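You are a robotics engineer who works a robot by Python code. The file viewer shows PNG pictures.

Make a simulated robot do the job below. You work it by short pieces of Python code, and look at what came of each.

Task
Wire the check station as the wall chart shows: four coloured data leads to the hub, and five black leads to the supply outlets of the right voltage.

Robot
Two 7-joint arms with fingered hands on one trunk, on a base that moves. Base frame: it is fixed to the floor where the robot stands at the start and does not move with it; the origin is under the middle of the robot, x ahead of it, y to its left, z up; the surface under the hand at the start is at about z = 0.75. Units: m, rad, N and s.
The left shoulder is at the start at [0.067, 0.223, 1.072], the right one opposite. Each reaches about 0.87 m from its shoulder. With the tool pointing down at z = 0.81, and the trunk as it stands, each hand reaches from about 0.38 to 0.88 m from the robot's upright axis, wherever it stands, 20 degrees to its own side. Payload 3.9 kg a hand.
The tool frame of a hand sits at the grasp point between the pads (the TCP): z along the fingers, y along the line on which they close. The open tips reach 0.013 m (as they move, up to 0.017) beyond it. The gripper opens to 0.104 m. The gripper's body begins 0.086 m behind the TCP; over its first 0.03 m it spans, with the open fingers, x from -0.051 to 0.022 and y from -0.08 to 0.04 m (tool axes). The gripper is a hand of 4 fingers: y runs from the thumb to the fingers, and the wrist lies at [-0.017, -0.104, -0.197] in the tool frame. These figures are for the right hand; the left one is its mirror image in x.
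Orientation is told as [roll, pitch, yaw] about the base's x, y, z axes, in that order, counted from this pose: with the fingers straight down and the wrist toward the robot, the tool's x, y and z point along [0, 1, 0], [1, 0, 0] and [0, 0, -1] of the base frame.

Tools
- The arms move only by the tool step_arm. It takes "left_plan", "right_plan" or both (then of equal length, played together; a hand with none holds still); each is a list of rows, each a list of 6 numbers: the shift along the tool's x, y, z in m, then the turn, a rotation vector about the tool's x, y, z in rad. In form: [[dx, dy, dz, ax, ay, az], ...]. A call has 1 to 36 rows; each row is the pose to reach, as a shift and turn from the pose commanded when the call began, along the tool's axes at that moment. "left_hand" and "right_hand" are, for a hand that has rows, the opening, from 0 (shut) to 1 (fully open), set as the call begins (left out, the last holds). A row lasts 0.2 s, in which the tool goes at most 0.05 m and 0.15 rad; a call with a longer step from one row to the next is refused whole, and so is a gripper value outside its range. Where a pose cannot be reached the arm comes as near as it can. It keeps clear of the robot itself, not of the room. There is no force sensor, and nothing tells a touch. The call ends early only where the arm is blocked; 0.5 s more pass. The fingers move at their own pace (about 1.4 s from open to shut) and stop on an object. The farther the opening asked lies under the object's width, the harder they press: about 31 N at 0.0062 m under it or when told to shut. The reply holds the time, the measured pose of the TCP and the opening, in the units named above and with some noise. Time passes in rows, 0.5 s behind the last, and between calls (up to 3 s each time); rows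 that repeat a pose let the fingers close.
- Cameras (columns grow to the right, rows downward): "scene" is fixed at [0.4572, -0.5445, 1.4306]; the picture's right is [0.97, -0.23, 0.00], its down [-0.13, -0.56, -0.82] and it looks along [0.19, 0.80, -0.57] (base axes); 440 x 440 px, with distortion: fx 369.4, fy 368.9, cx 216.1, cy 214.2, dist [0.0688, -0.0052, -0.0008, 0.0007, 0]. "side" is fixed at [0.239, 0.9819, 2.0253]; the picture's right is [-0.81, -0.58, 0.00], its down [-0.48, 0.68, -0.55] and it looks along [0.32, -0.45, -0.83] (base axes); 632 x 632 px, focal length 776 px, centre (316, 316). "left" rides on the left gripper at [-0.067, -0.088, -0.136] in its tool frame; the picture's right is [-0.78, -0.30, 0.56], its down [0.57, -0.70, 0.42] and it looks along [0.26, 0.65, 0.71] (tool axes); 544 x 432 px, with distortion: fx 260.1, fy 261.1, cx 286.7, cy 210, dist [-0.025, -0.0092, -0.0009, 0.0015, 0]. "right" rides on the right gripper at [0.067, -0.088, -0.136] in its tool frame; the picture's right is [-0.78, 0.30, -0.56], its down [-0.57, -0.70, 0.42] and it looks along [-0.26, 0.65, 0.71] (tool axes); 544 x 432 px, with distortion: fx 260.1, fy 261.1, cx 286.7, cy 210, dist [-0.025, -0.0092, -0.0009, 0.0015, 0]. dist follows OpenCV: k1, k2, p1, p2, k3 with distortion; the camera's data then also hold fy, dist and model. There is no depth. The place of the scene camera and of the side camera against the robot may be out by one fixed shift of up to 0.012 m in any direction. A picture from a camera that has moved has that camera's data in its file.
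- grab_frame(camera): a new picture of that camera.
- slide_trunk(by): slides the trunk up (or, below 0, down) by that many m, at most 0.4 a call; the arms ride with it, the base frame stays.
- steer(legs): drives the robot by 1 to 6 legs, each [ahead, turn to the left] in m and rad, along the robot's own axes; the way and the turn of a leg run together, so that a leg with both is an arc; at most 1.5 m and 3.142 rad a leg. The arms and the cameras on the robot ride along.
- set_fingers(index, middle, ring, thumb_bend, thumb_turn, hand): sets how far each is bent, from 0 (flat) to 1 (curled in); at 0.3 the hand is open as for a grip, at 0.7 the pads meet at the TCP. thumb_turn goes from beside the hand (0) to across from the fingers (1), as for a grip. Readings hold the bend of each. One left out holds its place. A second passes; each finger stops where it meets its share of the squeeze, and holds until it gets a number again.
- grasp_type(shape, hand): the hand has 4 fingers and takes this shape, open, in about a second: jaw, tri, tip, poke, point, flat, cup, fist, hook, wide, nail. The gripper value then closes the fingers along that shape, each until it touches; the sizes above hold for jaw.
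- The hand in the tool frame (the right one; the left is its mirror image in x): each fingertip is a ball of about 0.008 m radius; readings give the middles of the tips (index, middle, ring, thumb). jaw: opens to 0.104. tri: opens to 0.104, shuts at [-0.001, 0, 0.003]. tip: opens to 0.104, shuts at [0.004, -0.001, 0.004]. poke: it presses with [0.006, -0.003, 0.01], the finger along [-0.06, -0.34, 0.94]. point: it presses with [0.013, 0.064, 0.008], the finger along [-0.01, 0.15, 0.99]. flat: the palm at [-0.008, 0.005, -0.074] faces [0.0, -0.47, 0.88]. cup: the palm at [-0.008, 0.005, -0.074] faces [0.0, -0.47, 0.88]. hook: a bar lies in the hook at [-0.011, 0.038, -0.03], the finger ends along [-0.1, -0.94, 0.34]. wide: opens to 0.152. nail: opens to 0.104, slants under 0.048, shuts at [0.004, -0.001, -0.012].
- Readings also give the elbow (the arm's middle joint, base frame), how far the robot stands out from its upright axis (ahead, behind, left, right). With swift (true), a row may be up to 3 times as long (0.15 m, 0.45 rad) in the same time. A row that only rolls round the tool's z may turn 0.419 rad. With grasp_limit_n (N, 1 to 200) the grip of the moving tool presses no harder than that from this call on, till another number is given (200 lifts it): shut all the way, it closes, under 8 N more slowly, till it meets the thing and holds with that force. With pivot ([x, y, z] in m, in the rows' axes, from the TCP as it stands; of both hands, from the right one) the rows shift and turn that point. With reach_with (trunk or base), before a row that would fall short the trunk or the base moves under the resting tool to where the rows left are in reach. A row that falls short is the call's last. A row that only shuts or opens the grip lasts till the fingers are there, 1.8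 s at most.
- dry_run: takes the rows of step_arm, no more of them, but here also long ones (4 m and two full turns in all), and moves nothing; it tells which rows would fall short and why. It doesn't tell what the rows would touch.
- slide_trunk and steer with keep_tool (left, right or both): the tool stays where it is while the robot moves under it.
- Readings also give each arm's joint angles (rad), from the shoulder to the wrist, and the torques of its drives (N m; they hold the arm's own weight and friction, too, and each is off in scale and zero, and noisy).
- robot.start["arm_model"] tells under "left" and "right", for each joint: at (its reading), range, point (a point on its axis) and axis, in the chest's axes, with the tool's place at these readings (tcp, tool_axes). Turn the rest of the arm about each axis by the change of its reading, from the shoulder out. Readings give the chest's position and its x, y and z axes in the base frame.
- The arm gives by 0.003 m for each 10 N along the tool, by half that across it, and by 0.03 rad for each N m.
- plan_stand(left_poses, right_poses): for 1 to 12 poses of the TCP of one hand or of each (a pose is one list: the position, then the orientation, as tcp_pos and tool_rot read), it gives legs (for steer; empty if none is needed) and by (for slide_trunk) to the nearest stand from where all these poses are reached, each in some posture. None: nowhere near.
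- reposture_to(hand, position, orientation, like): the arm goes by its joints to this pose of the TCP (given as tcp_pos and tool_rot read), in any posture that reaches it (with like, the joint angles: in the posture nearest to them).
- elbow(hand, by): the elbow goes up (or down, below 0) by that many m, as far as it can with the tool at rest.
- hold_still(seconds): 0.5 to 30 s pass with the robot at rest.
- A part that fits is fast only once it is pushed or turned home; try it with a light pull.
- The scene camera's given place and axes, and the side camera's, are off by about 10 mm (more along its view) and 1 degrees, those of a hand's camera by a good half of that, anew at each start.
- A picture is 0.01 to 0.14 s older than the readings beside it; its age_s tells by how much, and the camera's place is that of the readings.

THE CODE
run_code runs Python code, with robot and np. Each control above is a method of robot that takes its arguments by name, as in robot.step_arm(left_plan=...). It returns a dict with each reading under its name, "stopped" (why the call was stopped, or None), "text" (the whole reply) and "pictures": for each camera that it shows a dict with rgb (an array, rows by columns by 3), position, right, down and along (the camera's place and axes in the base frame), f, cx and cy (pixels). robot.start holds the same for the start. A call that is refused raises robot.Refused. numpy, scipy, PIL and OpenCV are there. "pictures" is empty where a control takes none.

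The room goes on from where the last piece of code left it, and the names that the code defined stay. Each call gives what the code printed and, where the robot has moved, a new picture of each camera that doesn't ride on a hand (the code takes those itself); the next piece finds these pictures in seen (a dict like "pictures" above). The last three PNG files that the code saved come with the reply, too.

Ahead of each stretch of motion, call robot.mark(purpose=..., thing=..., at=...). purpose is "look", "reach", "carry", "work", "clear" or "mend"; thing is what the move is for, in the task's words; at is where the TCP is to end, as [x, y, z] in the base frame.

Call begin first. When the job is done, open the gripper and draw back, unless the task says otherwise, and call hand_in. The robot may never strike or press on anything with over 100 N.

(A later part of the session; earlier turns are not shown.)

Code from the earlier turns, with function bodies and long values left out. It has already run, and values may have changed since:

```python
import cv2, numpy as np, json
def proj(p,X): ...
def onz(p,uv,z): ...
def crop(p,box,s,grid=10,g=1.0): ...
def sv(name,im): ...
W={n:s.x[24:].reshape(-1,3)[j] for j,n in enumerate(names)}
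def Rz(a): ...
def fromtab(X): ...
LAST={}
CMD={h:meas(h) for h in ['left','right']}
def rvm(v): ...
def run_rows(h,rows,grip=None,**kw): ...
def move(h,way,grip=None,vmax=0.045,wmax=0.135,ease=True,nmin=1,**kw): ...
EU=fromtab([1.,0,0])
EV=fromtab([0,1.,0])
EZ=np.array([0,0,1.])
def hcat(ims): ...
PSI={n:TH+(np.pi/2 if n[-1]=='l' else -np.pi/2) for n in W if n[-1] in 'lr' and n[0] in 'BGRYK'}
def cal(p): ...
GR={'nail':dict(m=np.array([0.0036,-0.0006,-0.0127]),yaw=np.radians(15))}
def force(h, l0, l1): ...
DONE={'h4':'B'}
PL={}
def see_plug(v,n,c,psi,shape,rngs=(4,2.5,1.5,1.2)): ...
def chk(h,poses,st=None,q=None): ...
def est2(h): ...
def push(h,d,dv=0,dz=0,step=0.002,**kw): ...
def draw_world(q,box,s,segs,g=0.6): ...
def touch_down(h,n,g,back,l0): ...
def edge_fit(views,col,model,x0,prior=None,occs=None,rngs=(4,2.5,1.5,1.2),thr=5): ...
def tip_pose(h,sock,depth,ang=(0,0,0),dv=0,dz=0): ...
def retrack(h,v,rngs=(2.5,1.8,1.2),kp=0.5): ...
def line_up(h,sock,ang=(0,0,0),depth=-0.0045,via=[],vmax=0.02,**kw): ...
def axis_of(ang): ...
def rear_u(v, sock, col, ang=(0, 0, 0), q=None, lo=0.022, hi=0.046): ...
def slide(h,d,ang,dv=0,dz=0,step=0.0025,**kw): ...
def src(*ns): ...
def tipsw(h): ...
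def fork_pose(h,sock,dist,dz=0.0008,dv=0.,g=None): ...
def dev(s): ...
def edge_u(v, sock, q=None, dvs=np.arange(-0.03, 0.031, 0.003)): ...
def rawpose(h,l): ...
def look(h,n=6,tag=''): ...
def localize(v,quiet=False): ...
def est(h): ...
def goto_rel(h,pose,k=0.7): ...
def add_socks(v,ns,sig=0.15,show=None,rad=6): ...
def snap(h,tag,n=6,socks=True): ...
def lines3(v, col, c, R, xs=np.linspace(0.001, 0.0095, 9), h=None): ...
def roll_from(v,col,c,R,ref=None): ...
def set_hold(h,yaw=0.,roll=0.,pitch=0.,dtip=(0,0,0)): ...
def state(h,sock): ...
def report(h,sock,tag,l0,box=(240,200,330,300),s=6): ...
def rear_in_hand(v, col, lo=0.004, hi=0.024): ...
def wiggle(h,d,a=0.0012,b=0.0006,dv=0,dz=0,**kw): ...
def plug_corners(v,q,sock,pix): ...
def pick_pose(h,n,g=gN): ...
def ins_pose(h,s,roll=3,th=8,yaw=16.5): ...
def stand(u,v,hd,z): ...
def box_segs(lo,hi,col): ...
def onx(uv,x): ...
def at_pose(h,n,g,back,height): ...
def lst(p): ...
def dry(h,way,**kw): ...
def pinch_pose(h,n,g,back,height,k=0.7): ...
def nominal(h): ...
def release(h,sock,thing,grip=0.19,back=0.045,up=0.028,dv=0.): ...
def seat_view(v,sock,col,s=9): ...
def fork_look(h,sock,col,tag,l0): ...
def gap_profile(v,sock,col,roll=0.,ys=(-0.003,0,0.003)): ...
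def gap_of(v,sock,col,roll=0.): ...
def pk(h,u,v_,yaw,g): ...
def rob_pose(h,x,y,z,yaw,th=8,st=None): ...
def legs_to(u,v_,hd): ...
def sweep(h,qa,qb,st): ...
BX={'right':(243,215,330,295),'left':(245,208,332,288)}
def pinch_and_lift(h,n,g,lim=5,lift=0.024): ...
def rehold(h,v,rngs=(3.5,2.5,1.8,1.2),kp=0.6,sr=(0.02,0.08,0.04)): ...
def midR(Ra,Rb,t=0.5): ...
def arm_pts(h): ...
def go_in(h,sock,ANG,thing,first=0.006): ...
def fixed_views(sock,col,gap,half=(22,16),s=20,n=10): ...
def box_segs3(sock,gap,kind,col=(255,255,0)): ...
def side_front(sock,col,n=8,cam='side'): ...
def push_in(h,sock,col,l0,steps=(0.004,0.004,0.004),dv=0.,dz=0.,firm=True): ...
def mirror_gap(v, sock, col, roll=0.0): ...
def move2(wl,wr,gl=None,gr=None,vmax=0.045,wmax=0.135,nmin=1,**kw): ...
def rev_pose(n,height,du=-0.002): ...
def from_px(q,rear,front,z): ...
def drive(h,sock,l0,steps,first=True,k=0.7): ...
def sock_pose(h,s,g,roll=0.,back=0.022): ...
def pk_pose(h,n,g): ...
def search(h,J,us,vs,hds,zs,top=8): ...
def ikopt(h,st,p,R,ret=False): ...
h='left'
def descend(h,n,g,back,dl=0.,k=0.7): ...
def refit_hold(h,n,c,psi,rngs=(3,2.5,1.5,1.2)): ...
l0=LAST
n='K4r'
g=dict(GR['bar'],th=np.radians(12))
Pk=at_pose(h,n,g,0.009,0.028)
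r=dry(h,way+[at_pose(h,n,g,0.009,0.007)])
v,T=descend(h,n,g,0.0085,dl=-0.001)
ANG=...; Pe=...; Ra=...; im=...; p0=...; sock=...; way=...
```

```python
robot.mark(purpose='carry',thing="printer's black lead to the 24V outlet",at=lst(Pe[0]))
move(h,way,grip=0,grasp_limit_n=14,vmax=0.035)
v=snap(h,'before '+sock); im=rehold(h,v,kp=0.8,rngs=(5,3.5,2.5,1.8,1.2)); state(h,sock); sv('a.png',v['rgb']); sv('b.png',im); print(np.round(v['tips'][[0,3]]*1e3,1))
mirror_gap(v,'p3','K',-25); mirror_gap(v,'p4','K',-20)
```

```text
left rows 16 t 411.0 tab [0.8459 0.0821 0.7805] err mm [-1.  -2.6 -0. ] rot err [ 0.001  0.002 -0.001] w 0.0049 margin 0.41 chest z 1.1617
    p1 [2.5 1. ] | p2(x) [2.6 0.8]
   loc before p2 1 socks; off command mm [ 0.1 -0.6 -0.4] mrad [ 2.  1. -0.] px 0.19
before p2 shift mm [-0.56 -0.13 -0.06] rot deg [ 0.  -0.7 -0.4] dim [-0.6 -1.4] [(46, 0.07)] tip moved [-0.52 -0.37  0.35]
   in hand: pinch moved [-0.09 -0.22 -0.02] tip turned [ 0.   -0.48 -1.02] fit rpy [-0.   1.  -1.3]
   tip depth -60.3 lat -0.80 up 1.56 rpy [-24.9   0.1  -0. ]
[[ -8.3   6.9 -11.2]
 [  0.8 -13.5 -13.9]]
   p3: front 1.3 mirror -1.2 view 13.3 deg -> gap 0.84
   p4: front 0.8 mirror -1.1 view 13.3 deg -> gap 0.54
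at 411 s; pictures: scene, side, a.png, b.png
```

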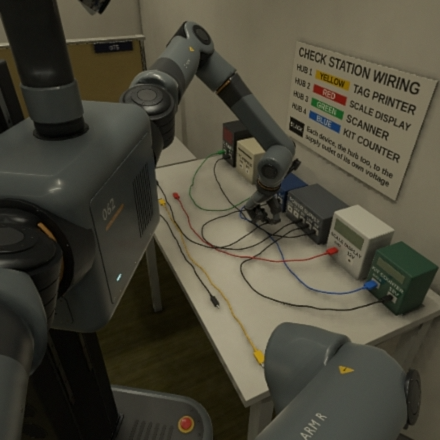

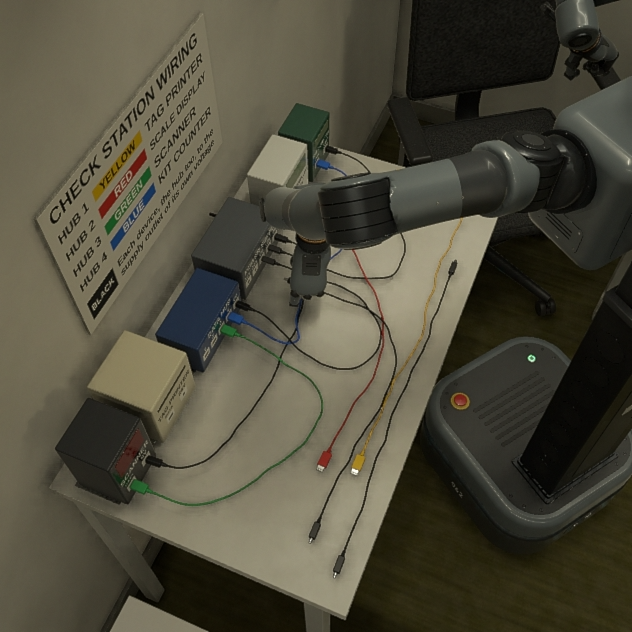

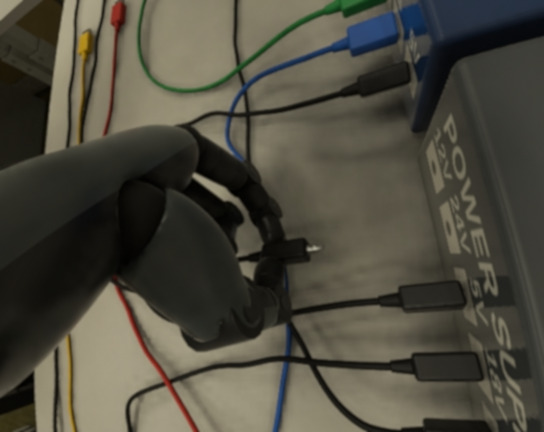

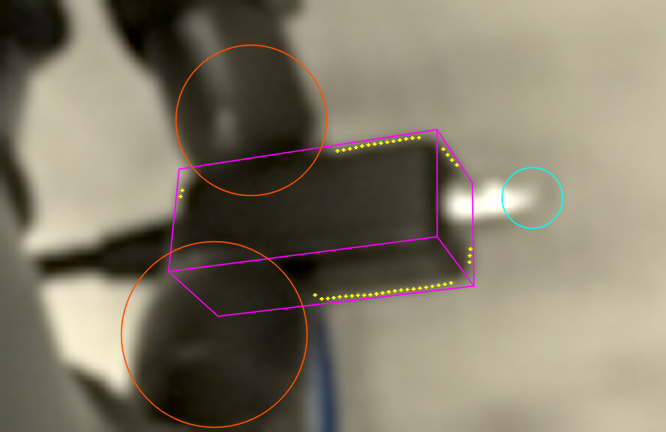

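```python
l0,v,v1,im=go_in(h,sock,ANG,"printer's black lead into the 24V outlet",first=0.005); sv('a.png',im); sv('b.png',v1['rgb'])
```

```text
left rows 5 t 412.3 tab [0.9025 0.0838 0.7786] err mm [-0.7 -1.4 -0.1] rot err [ 0.003  0.002 -0.003] w 0.005 margin 0.44 chest z 1.1617
   loc at p2 0 socks; off command mm [-0.1 -1.8 -0.2] mrad [ 3.  3. -3.] px 
   tip depth -4.2 lat -1.53 up -0.03 rpy [-24.9   0.1  -0.2]
   elbow, wrist [[0.705, 0.226, 1.239], [0.877, 0.054, 0.998], [0.877, 0.067, 0.944]] [1.393, 1.773, -2.121, 1.723, -1.543, 0.977, -0.354]
left rows 4 t 413.6 tab [0.9105 0.0847 0.7807] err mm [-1.9 -1.4  2. ] rot err [ 0.003  0.002 -0.003] w 0.005 margin 0.45 chest z 1.1617
   loc in p2 0 socks; off command mm [-1.4 -2.2  0.4] mrad [ 3.  2. -2.] px 
   F [-2.3 -0.3 -2.6] tips tool [[-8.3, 6.9, -11.2], [2.2, -15.1, -12.3]]
   tip depth 3.8 lat -1.00 up 0.61 rpy [-24.9   0.1  -0.1]
at 414 s; pictures: scene, side, a.png, b.png
```

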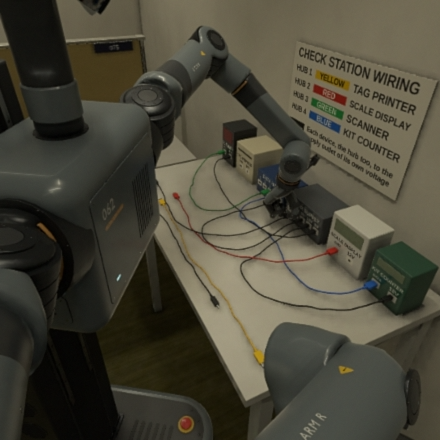

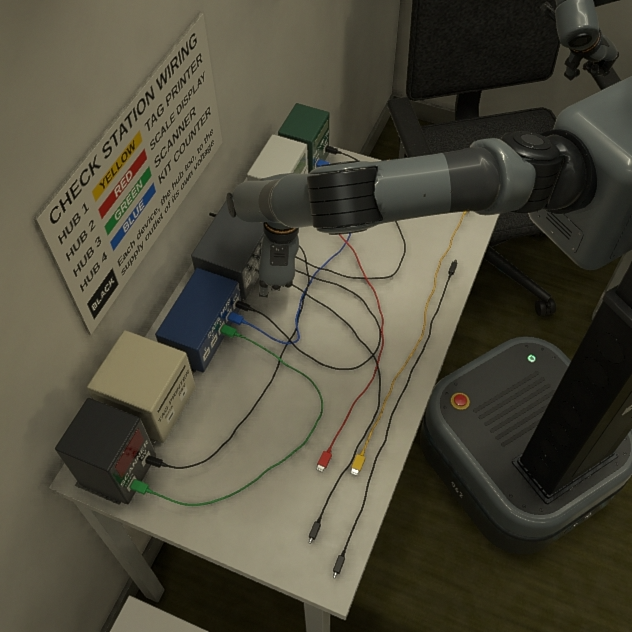

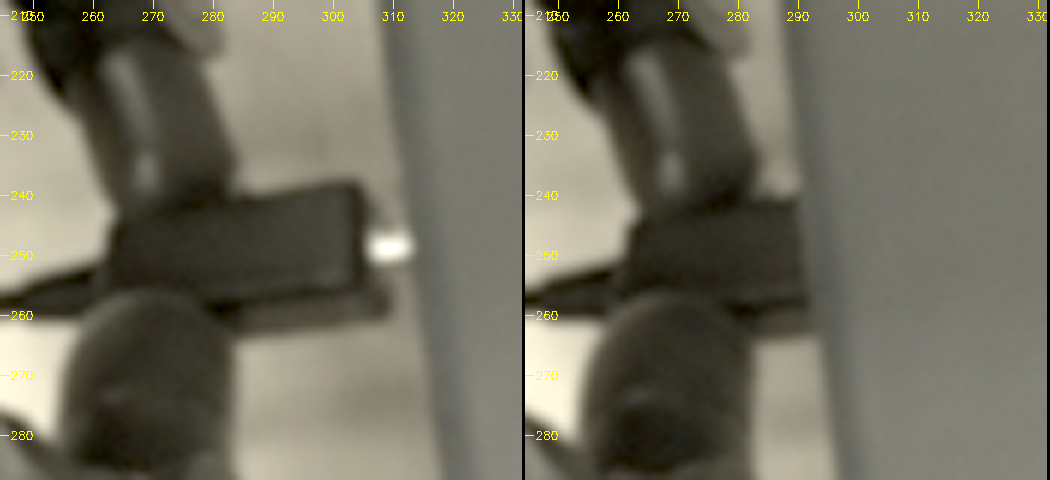

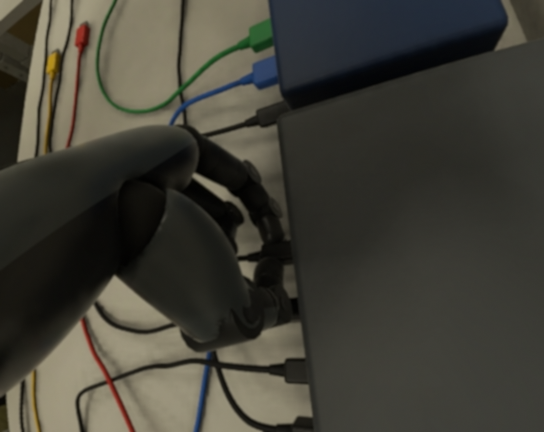

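```python
v1=drive(h,sock,l0,(0.004,0.004,0.004))
sv('a.png',crop(v1,BX[h],6,10,0.6))
```

```text
tip depth 3.8 lat -1.00 up 0.61 rpy [-24.9   0.1  -0.1]
left rows 2 t 414.3 tab [0.9142 0.0858 0.7794] err mm [-2.2 -1.   1.1] rot err [ 0.004  0.003 -0.003] w 0.0032 margin 0.45 chest z 1.1646
   loc in p2 0 socks; off command mm [-2.1 -0.2  1.7] mrad [ 4.  2. -2.] px 
   F [-4.9 -0.9 -3.6] tips tool [[-8.3, 6.9, -11.2], [1.8, -13.3, -13.3]]
   tip depth 7.1 lat 1.66 up 1.54 rpy [-24.8   0.1  -0.1]
left rows 2 t 415.0 tab [0.9165 0.0857 0.7791] err mm [-3.9 -0.1  1.5] rot err [ 0.006  0.002 -0.002] w 0.0029 margin 0.46 chest z 1.163
   loc in p2 0 socks; off command mm [-3.9  0.5  1. ] mrad [ 6.  3. -2.] px 
   F [-7.   0.4 -5.5] tips tool [[-8.3, 6.9, -11.2], [3.3, -12.9, -14.2]]
   tip depth 9.3 lat 1.38 up 0.12 rpy [-24.8   0.1  -0.1]
left rows 2 t 415.6 tab [0.9167 0.0849 0.7769] err mm [-7.7  0.1 -0.6] rot err [ 0.007  0.005 -0.001] w 0.0023 margin 0.46 chest z 1.163
   loc in p2 0 socks; off command mm [-6.9  1.7 -0.1] mrad [ 6.  4. -1.] px 
   F [-10.4  -0.1  -5.5] tips tool [[-8.3, 6.9, -11.2], [3.8, -12.7, -13.8]]
   tip depth 10.3 lat 1.67 up -1.13 rpy [-24.7   0.2  -0. ]
at 416 s; pictures: scene, side, a.png
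```

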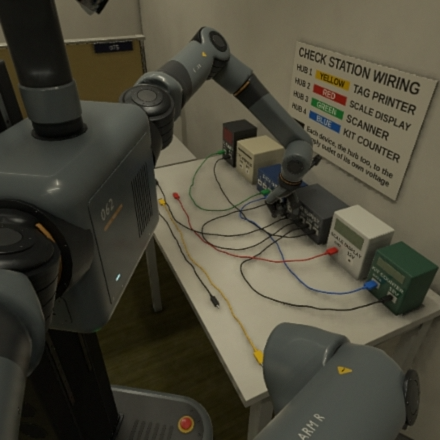

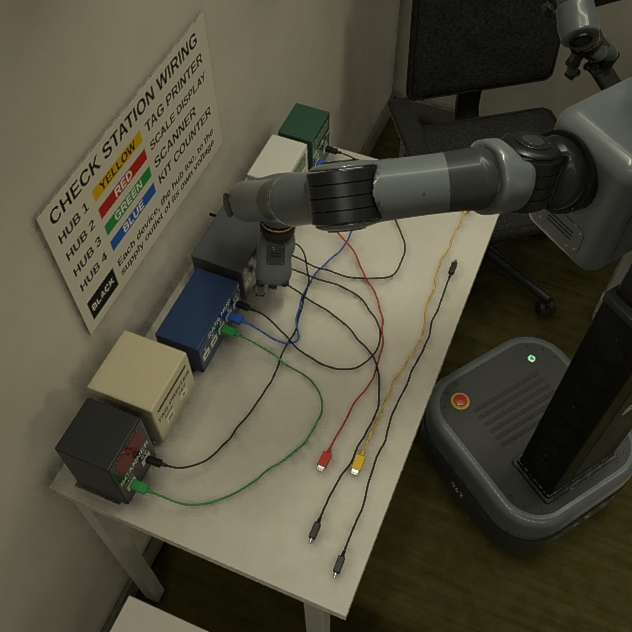

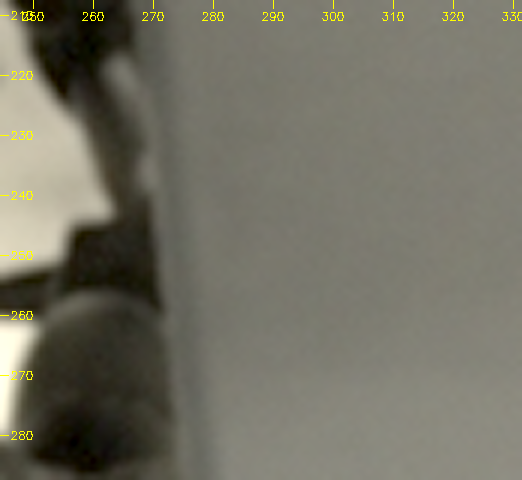

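```python
push(h,0.0035,dv=-0.0008,step=0.0018); v1,im=report(h,sock,'in '+sock,l0,box=BX[h]); sv('a.png',im)
```

```text
left rows 2 t 416.5 tab [0.9211 0.0857 0.7779] err mm [-6.8  1.7  0.4] rot err [0.007 0.005 0.004] w 0.0017 margin 0.46 chest z 1.1629
   loc in p2 0 socks; off command mm [-6.9  2.   0.1] mrad [7. 6. 3.] px 
   F [-11.3   0.9  -7. ] tips tool [[-8.3, 6.6, -11.4], [3.7, -10.9, -15.3]]
   tip depth 13.7 lat 1.25 up -1.05 rpy [-24.7   0.3   0.2]
at 416 s; pictures: scene, side, a.png
```

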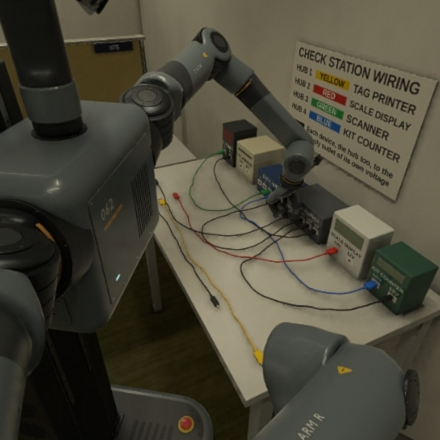

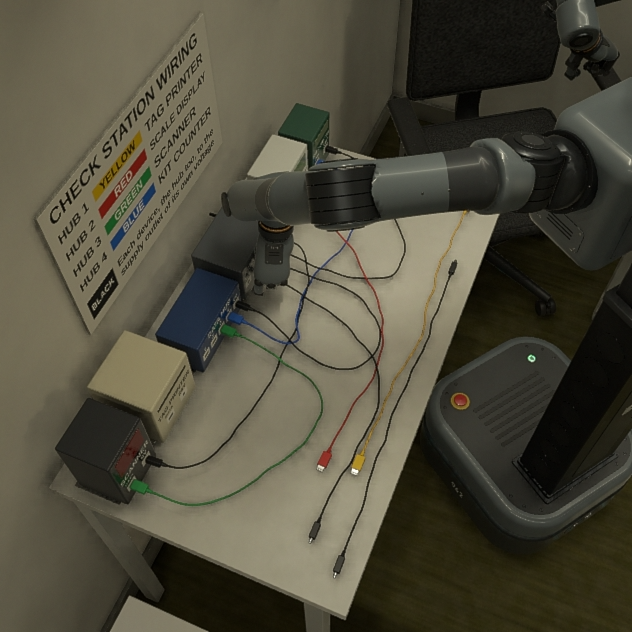

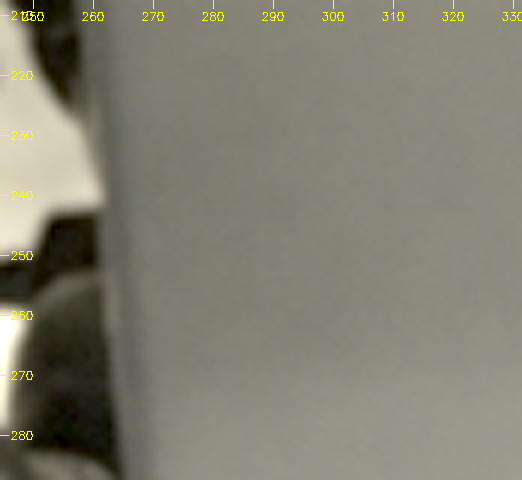

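```python
push(h,0.003,dz=-0.001,step=0.0016); v1,im=report(h,sock,'in '+sock,l0,box=(225,210,315,290)); sv('a.png',im)
```

```text
left rows 2 t 417.4 tab [0.9228 0.0847 0.7763] err mm [-8.1  0.7 -0.2] rot err [0.003 0.003 0.006] w 0.0023 margin 0.46 chest z 1.1621
   loc in p2 0 socks; off command mm [-7.7  1.2 -0.3] mrad [4. 3. 7.] px 
   F [-11.1   0.8  -7. ] tips tool [[-8.0, 7.7, -12.8], [6.5, -10.2, -15.9]]
   tip depth 15.9 lat 0.58 up -2.28 rpy [-24.8   0.1   0.4]
at 417 s; pictures: scene, side, a.png
```

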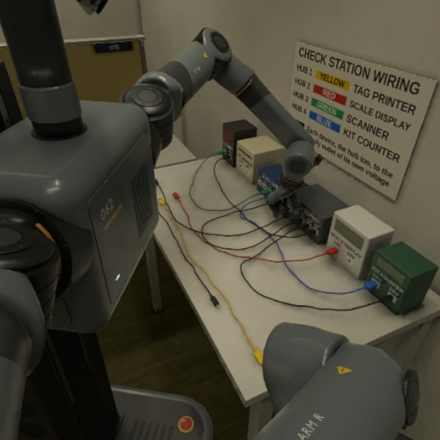

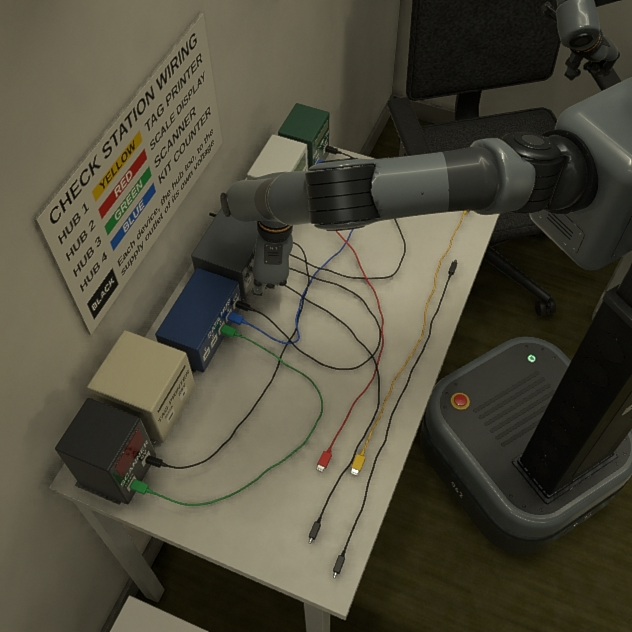

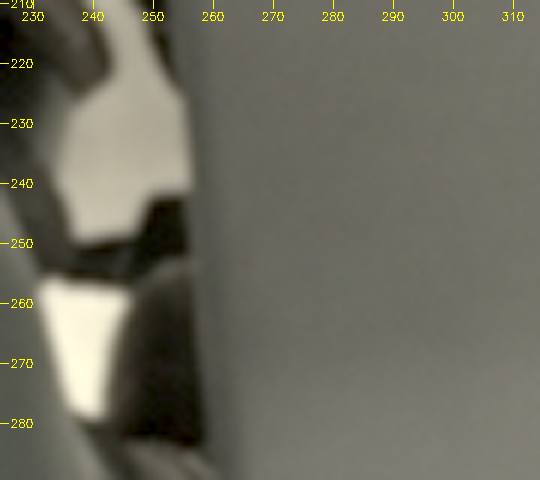

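```python
push(h,0.0005,dz=-0.0022,dv=-0.0003,step=0.0012); v1,im=report(h,sock,'in '+sock,l0,box=(225,210,315,290)); sv('a.png',im); sv('b.png',v1['rgb'])
```

```text
left rows 2 t 418.0 tab [0.9238 0.0847 0.7752] err mm [-7.6  1.   0.9] rot err [0.004 0.001 0.009] w 0.0029 margin 0.46 chest z 1.1623
   loc in p2 0 socks; off command mm [-7.1  0.7  1.3] mrad [ 5.  1. 10.] px 
   F [-11.6   2.3  -2.7] tips tool [[-8.0, 7.7, -12.8], [5.7, -9.1, -16.3]]
   tip depth 17.0 lat -0.05 up -2.86 rpy [-24.8   0.    0.6]
at 418 s; pictures: scene, side, a.png, b.png
```

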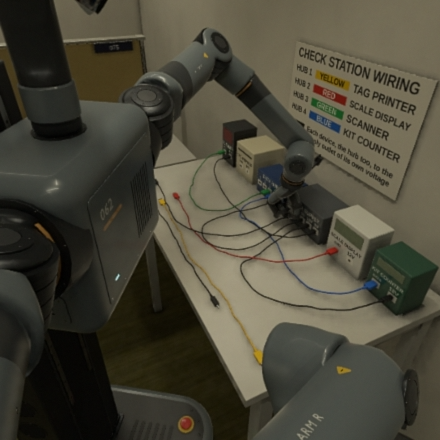

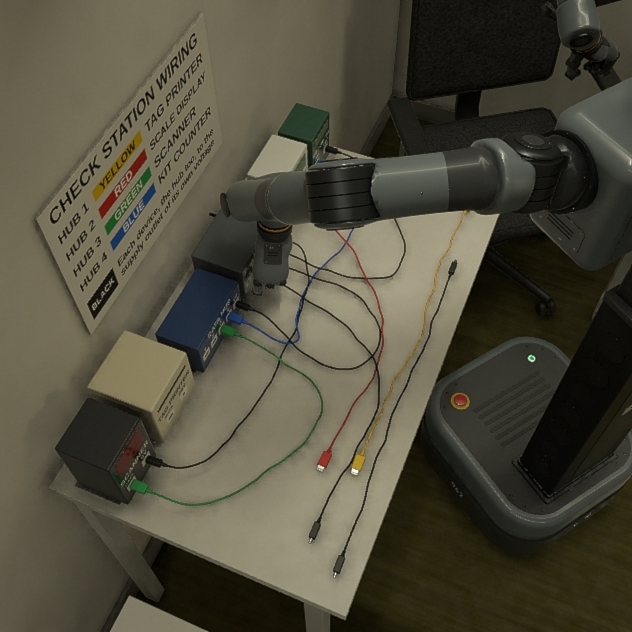

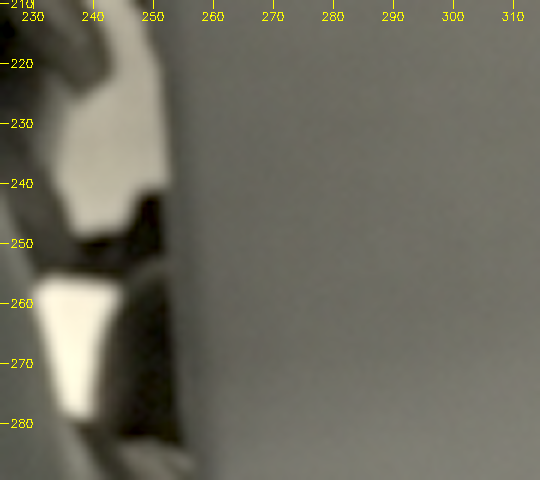

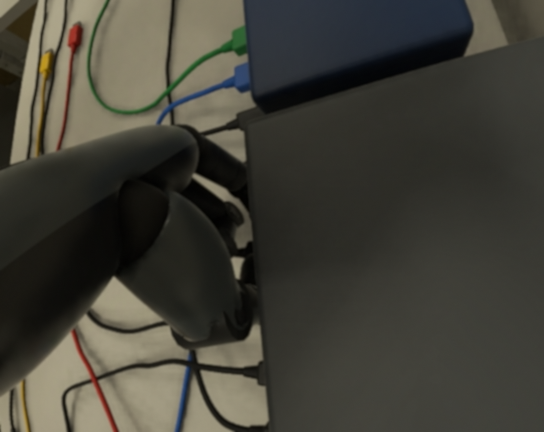

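```python
q=cal(v1)
ims=[]
for s_ in ('hP','p2','p4'):
    u_=proj(q,W[s_]-EU*0.027)[0].astype(int); box=(u_[0]-22,u_[1]-20,u_[0]+14,u_[1]+20)
    ims.append(draw_world(q,box,14,box_segs3(s_,0.0008,'bar')))
sv('a.png',hcat(ims))
```

```text
at 418 s; pictures: a.png
```

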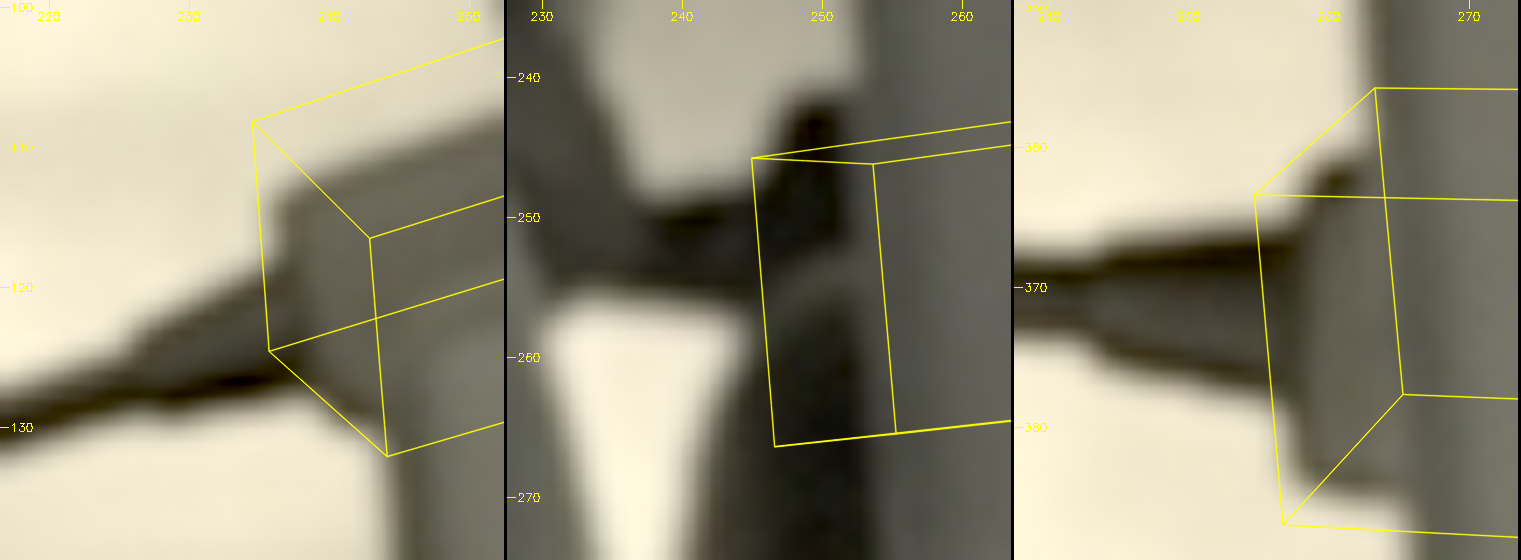

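```python
push(h,0.0015,step=0.0016); v1,im=report(h,sock,'in '+sock,l0,box=(225,210,315,290))
e=(CMD[h][0]-est(h)[0])@EU
push(h,-e-0.0003,step=0.003); print(force(h,l0,LAST))
DONE[sock]='K'
v=release(h,sock,"printer's black lead",grip=0.16,back=0.07,up=0.033,dv=0.012)
mirror_gap(v,sock,'K',-25); gap_of(v,sock,'K',-25); mirror_gap(v,'p3','K',-25); mirror_gap(v,'p4','K',-20); sv('a.png',seat_view(v,sock,'K')); sv('b.png',v['rgb'])
```

```text
left rows 1 t 418.2 tab [0.9241 0.0847 0.7753] err mm [-8.8  1.   1. ] rot err [0.004 0.001 0.009] w 0.0029 margin 0.46 chest z 1.1623
   loc in p2 0 socks; off command mm [-8.4  0.7  1.3] mrad [5. 1. 9.] px 
   F [-12.4   1.3  -4.1] tips tool [[-8.0, 7.7, -12.8], [5.7, -9.1, -16.3]]
   tip depth 17.1 lat -0.07 up -2.81 rpy [-24.8   0.    0.5]
left rows 3 t 419.2 tab [0.9232 0.0844 0.7754] err mm [-1.   0.7  1.1] rot err [ 0.002 -0.003  0.006] w 0.003 margin 0.47 chest z 1.1619
[-2.5  2.  -0.6]
left rows 1 t 420.7 tab [0.9238 0.0831 0.7751] err mm [-0.4 -0.7  0.8] rot err [ 0.    -0.003 -0.   ] w 0.0207 margin 0.47 chest z 1.1619
left rows 6 t 422.3 tab [0.855  0.0946 0.8083] err mm [ 0.9 -1.1  1. ] rot err [ 0.003 -0.003  0.003] w 0.0197 margin 0.5 chest z 1.1635
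    p1(x) [ 2.1 -1.3]
   loc after p2 0 socks; off command mm [ 1.3 -0.5  1.2] mrad [ 3. -3.  2.] px 
   p2: front 4.0 mirror -4.5 view 8.7 deg -> gap 3.98
   p2 front 3.8 rear 30.6
   p3: front -0.0 mirror -1.9 view 8.7 deg -> gap 0.68
   p4: front -0.5 mirror -1.9 view 8.7 deg -> gap 0.43
at 422 s; pictures: scene, side, a.png, b.png
```

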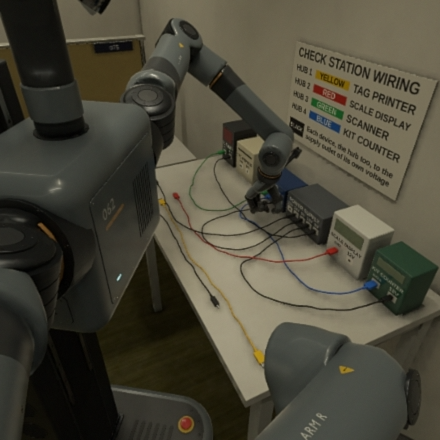

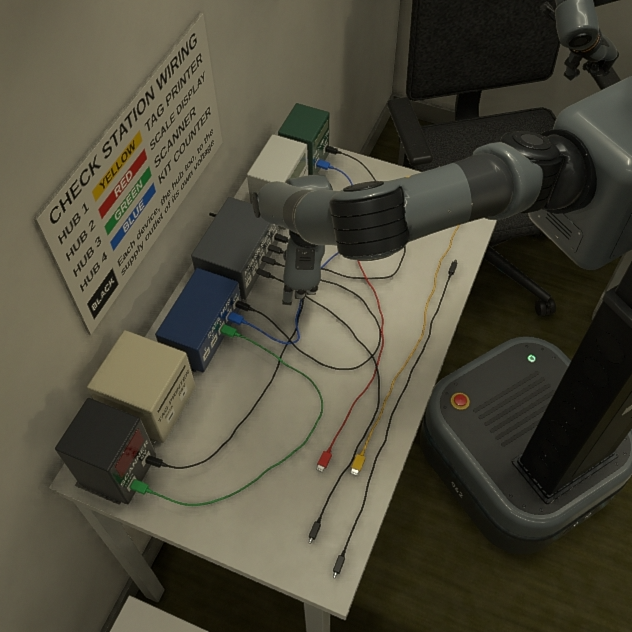

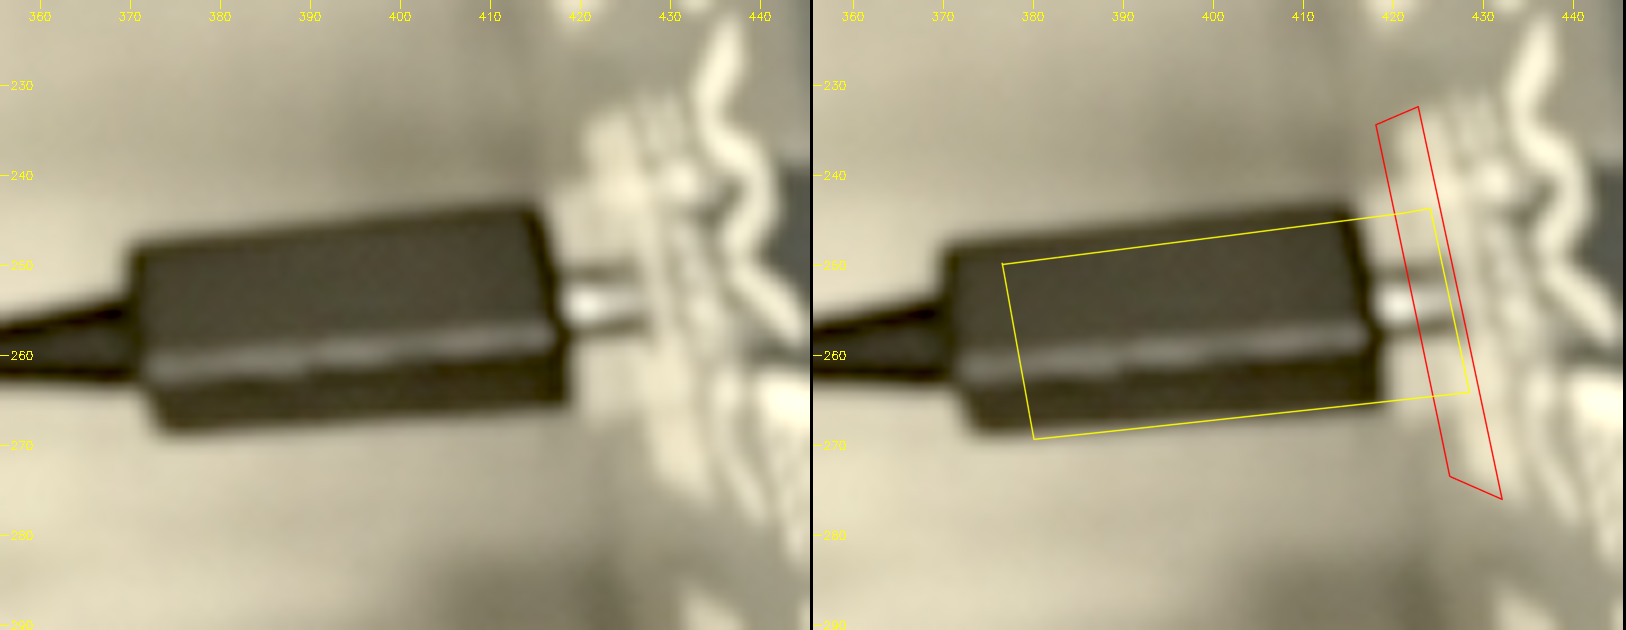

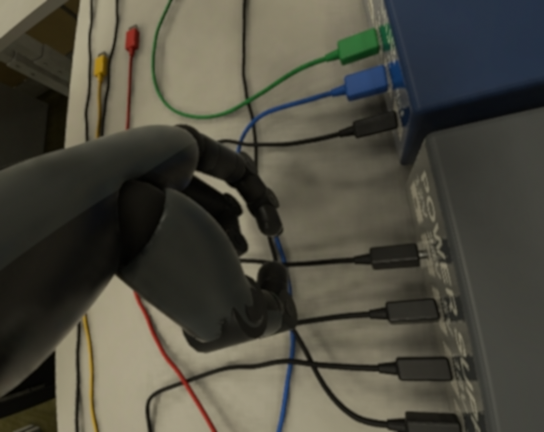

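```python
def fork_rolled(h,sock,dist,roll,dz=0.0008,dv=0.,g=None):
    p,R=fork_pose(h,sock,dist,0.0012,0.,g); Q=rvm(EU*np.radians(roll)); return W[sock]+Q@(p-W[sock])+EV*dv+EZ*(dz-0.0012),Q@R
Pf=goto_rel(h,fork_rolled(h,sock,0.043,-20,0.0002,0.0008,GR['forkb']),0.5); upv=rvm(EU*np.radians(-20))@EZ
print(chk(h,[Pf,(Pf[0]+EU*0.02,Pf[1])]))
robot.mark(purpose='work',thing="press the printer's black plug home in the 24V outlet",at=lst(Pf[0]+EU*0.008))
move(h,[(Pf[0]+upv*0.02-EU*0.004,Pf[1]),Pf],grip=0.13,vmax=0.015)
l0=LAST; v,im=fork_look(h,sock,'K','fork '+sock,l0); sv('a.png',im); sv('b.png',v['rgb'])
```

```text
[0.61, 0.68]
left rows 6 t 423.8 tab [0.8992 0.0806 0.7779] err mm [-0.5 -1.5 -0.1] rot err [ 0.002 -0.001  0.005] w 0.0123 margin 0.51 chest z 1.1635
   loc fork p2 0 socks; off command mm [ 0.9 -1.1  0.6] mrad [ 2. -1.  5.] px 
   F [0. 0. 0.] [[-44.2, 13.3, -5.9], [-41.3, -13.1, 6.9]]
at 424 s; pictures: scene, side, a.png, b.png
```

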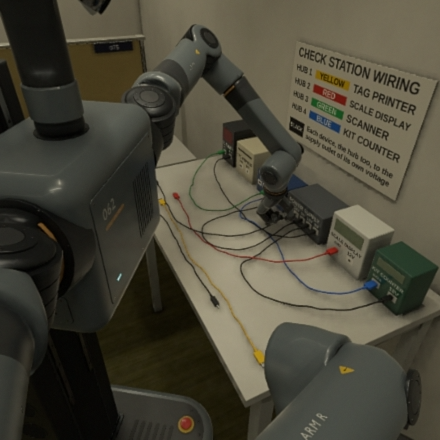

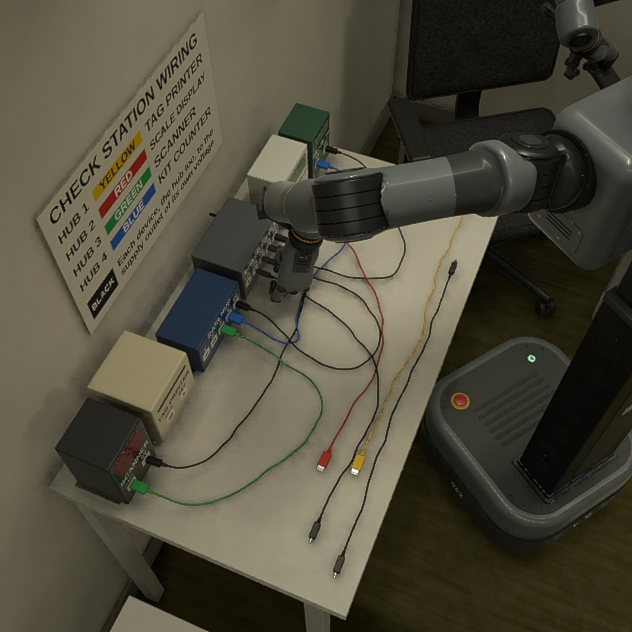

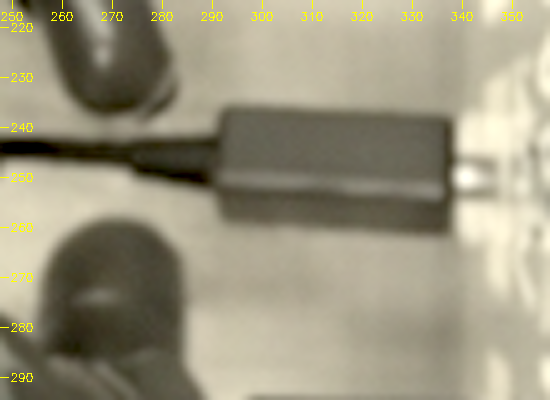

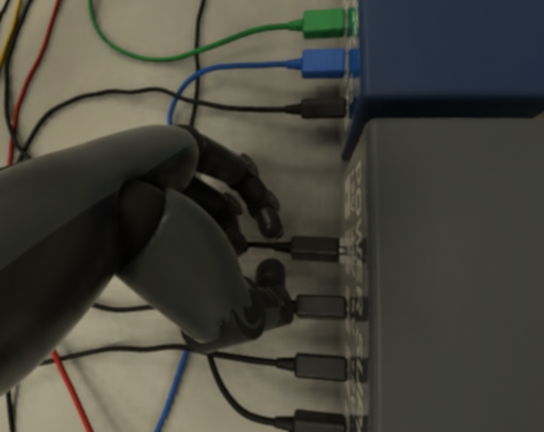

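```python
p0,Ra=CMD[h]; o=EV*0.001-EZ*0.0003
move(h,[(p0+o+EU*0.001,Ra),(p0+o+EU*0.0135,Ra)],grip=0.035,vmax=0.0026,ease=False)
v,im=fork_look(h,sock,'K','fork '+sock,l0); sv('a.png',im); sv('b.png',crop(v,(270,220,370,390),5,10,0.6))
```

```text
left rows 6 t 425.5 tab [0.9038 0.0838 0.7775] err mm [-9.4  0.6 -0.2] rot err [0.006 0.006 0.011] w 0.0038 margin 0.51 chest z 1.1619
   loc fork p2 0 socks; off command mm [-8.8  0.5 -0.1] mrad [ 6.  6. 10.] px 
   F [-14.2   0.8  -8.1] [[-38.5, 10.9, -3.0], [-39.4, -5.8, 4.1]]
at 425 s; pictures: scene, side, a.png, b.png
```

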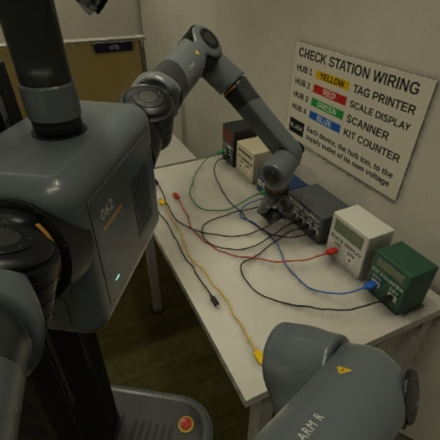

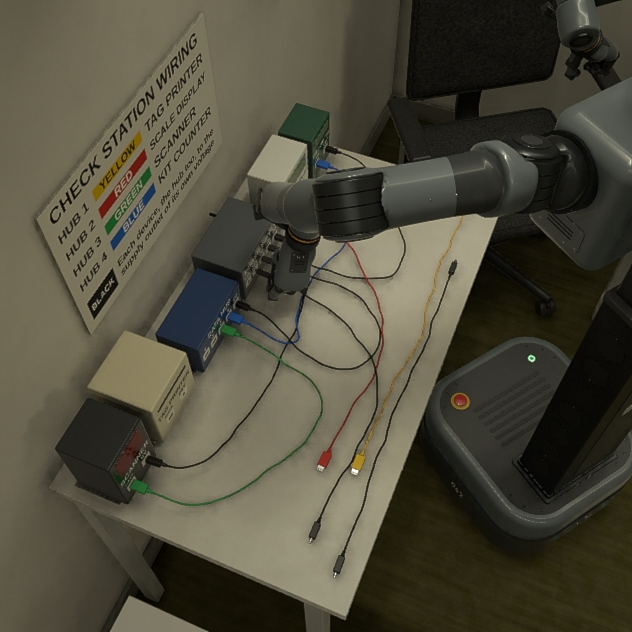

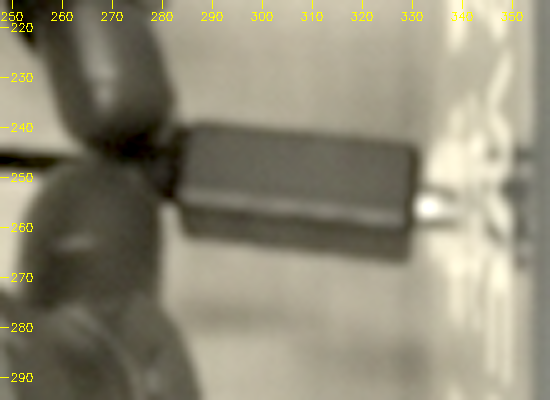

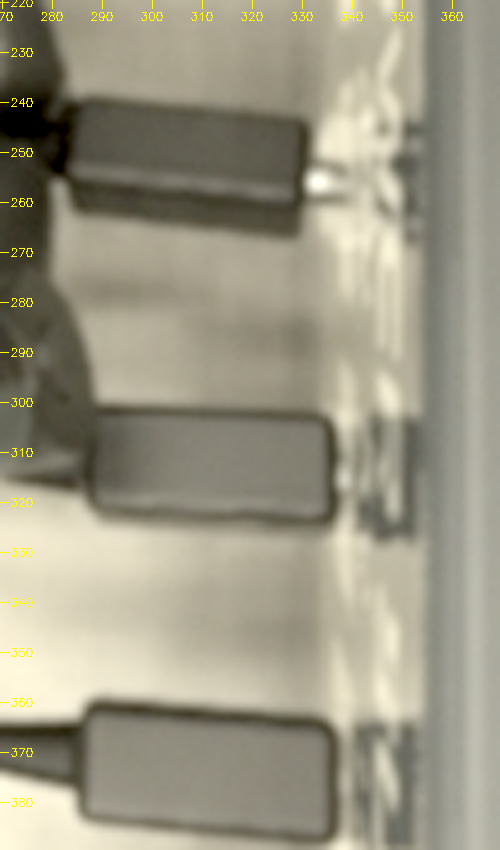

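```python
push(h,0.0,dv=-0.0022,dz=-0.0012,step=0.0013)
v,im=fork_look(h,sock,'K','fork '+sock,l0); sv('b.png',crop(v,(250,220,370,390),5,10,0.6))
```

```text
left rows 2 t 426.4 tab [0.9053 0.0828 0.7766] err mm [-7.9  1.8  0.1] rot err [0.007 0.004 0.013] w 0.0041 margin 0.51 chest z 1.1619
   loc fork p2 0 socks; off command mm [-7.8  1.7  0.2] mrad [ 6.  4. 12.] px 
   F [-13.4   2.   -5.6] [[-38.0, 11.0, -3.9], [-38.4, -6.9, 3.1]]
at 426 s; pictures: scene, side, b.png
```

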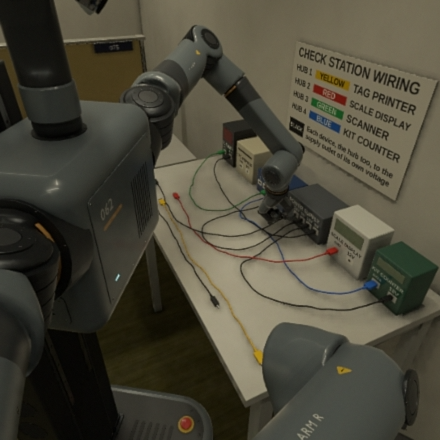

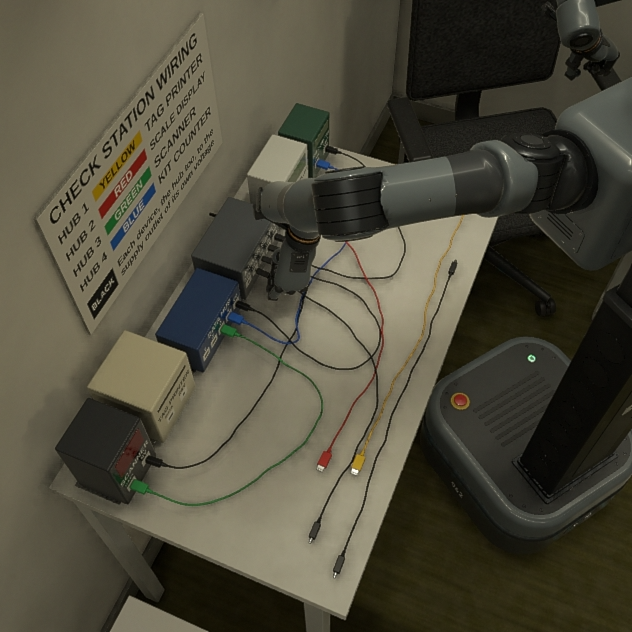

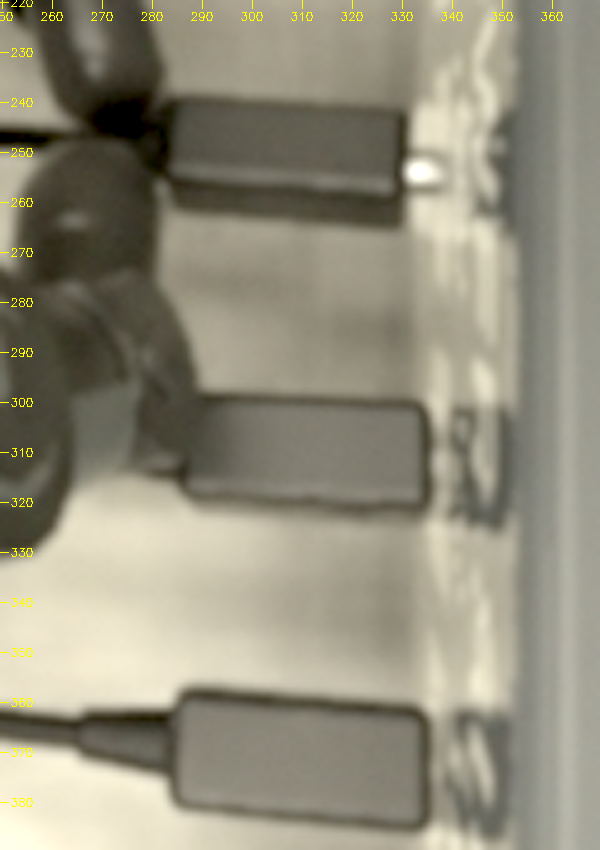

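```python
push(h,0.0035,dv=-0.0008,dz=-0.001,step=0.0013)
v,im=fork_look(h,sock,'K','fork '+sock,l0); sv('b.png',crop(v,(250,220,370,390),5,10,0.6))
```

```text
left rows 3 t 427.5 tab [0.9077 0.0804 0.7756] err mm [-9.   0.3  0.1] rot err [0.005 0.005 0.013] w 0.0043 margin 0.42 chest z 1.1616
   loc fork p2 0 socks; off command mm [-8.7  0.5  0.7] mrad [ 5.  5. 12.] px 
   F [-15.3   2.5  -4.8] [[-35.4, 9.1, -4.4], [-35.0, -7.3, 2.3]]
at 427 s; pictures: scene, side, b.png
```

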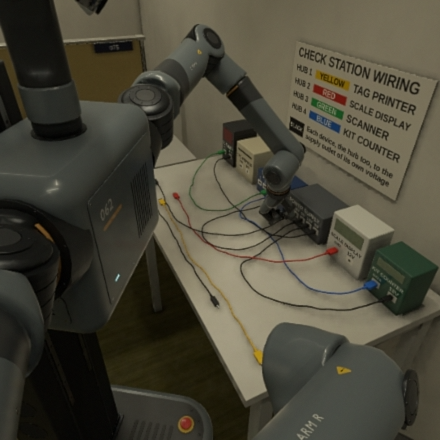

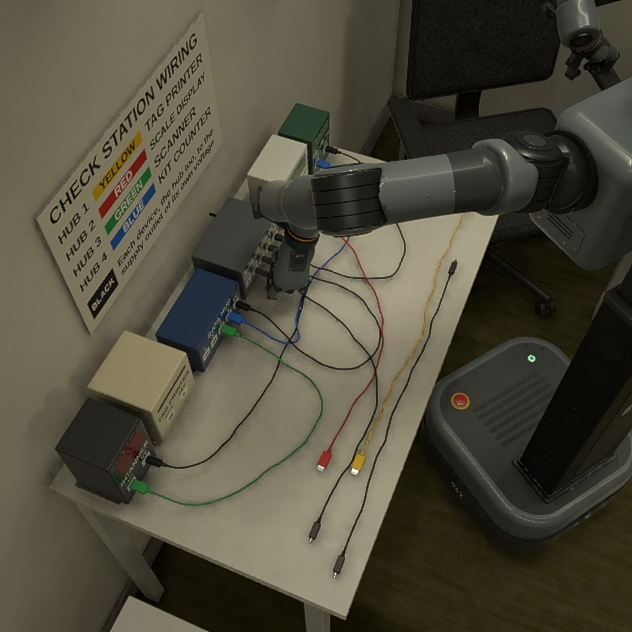

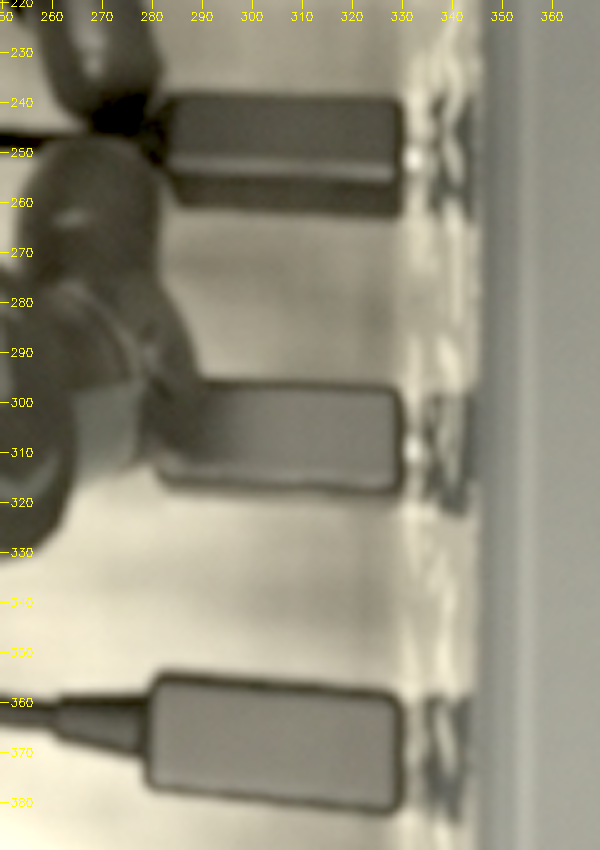

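```python
push(h,0.0015,step=0.0015); v,im=fork_look(h,sock,'K','fork '+sock,l0)
p0,Ra=CMD[h]; robot.mark(purpose='clear',thing="printer's black lead",at=lst(p0-EU*0.05+upv*0.035))
push(h,-0.0108,step=0.004)
p0,Ra=CMD[h]; run_rows(h,[[0.]*6],grip=0.14)
move(h,[(p0-EU*0.006+upv*0.018,Ra),(p0-EU*0.03+upv*0.035,Ra)],vmax=0.02)
v=snap(h,'after '+sock); mirror_gap(v,sock,'K',-28); mirror_gap(v,'p3','K',-15); mirror_gap(v,'p4','K',-15); mirror_gap(v,'p5','K',0); mirror_gap(v,'hP','K',20)
q=cal(v); u_=proj(q,W['p3'])[0].astype(int); sv('a.png',crop(v,(u_[0]-65,u_[1]-80,min(544,u_[0]+35),min(432,u_[1]+130)),5,10,0.6)); sv('b.png',v['rgb'])
```

```text
left rows 1 t 428.2 tab [0.9077 0.0807 0.7754] err mm [-10.5   0.6  -0.1] rot err [0.003 0.006 0.012] w 0.0049 margin 0.42 chest z 1.1616
   loc fork p2 0 socks; off command mm [-10.3   0.5   0.5] mrad [ 4.  6. 12.] px 
   F [-16.7   1.8  -5.3] [[-35.6, 9.1, -4.6], [-36.8, -8.6, 2.0]]
left rows 3 t 429.3 tab [0.9076 0.0804 0.7769] err mm [0.2 0.3 1.4] rot err [ 0.002 -0.002  0.007] w 0.0028 margin 0.42 chest z 1.1624
left rows 1 t 430.2 tab [0.9082 0.0794 0.7761] err mm [ 0.8 -0.8  0.6] rot err [ 0.002 -0.     0.005] w 0.014 margin 0.42 chest z 1.1624
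left rows 4 t 431.4 tab [0.8787 0.0913 0.8094] err mm [ 1.3 -0.8  1. ] rot err [ 0.002 -0.001  0.006] w 0.0138 margin 0.46 chest z 1.1627
    p1 [3.4 0.4]
   loc after p2 1 socks; off command mm [ 0.2 -0.4  0.3] mrad [2. 0. 5.] px 0.43
   p2: front 1.4 mirror -1.2 view 13.2 deg -> gap 0.89
   p3: front 1.1 mirror -1.2 view 13.2 deg -> gap 0.74
   p4: front 0.7 mirror -1.0 view 13.2 deg -> gap 0.44
   p5: front 0.8 mirror -1.1 view 13.2 deg -> gap 0.54
   hP: front 0.9 mirror -1.2 view 13.2 deg -> gap 0.64
at 431 s; pictures: scene, side, a.png, b.png
```

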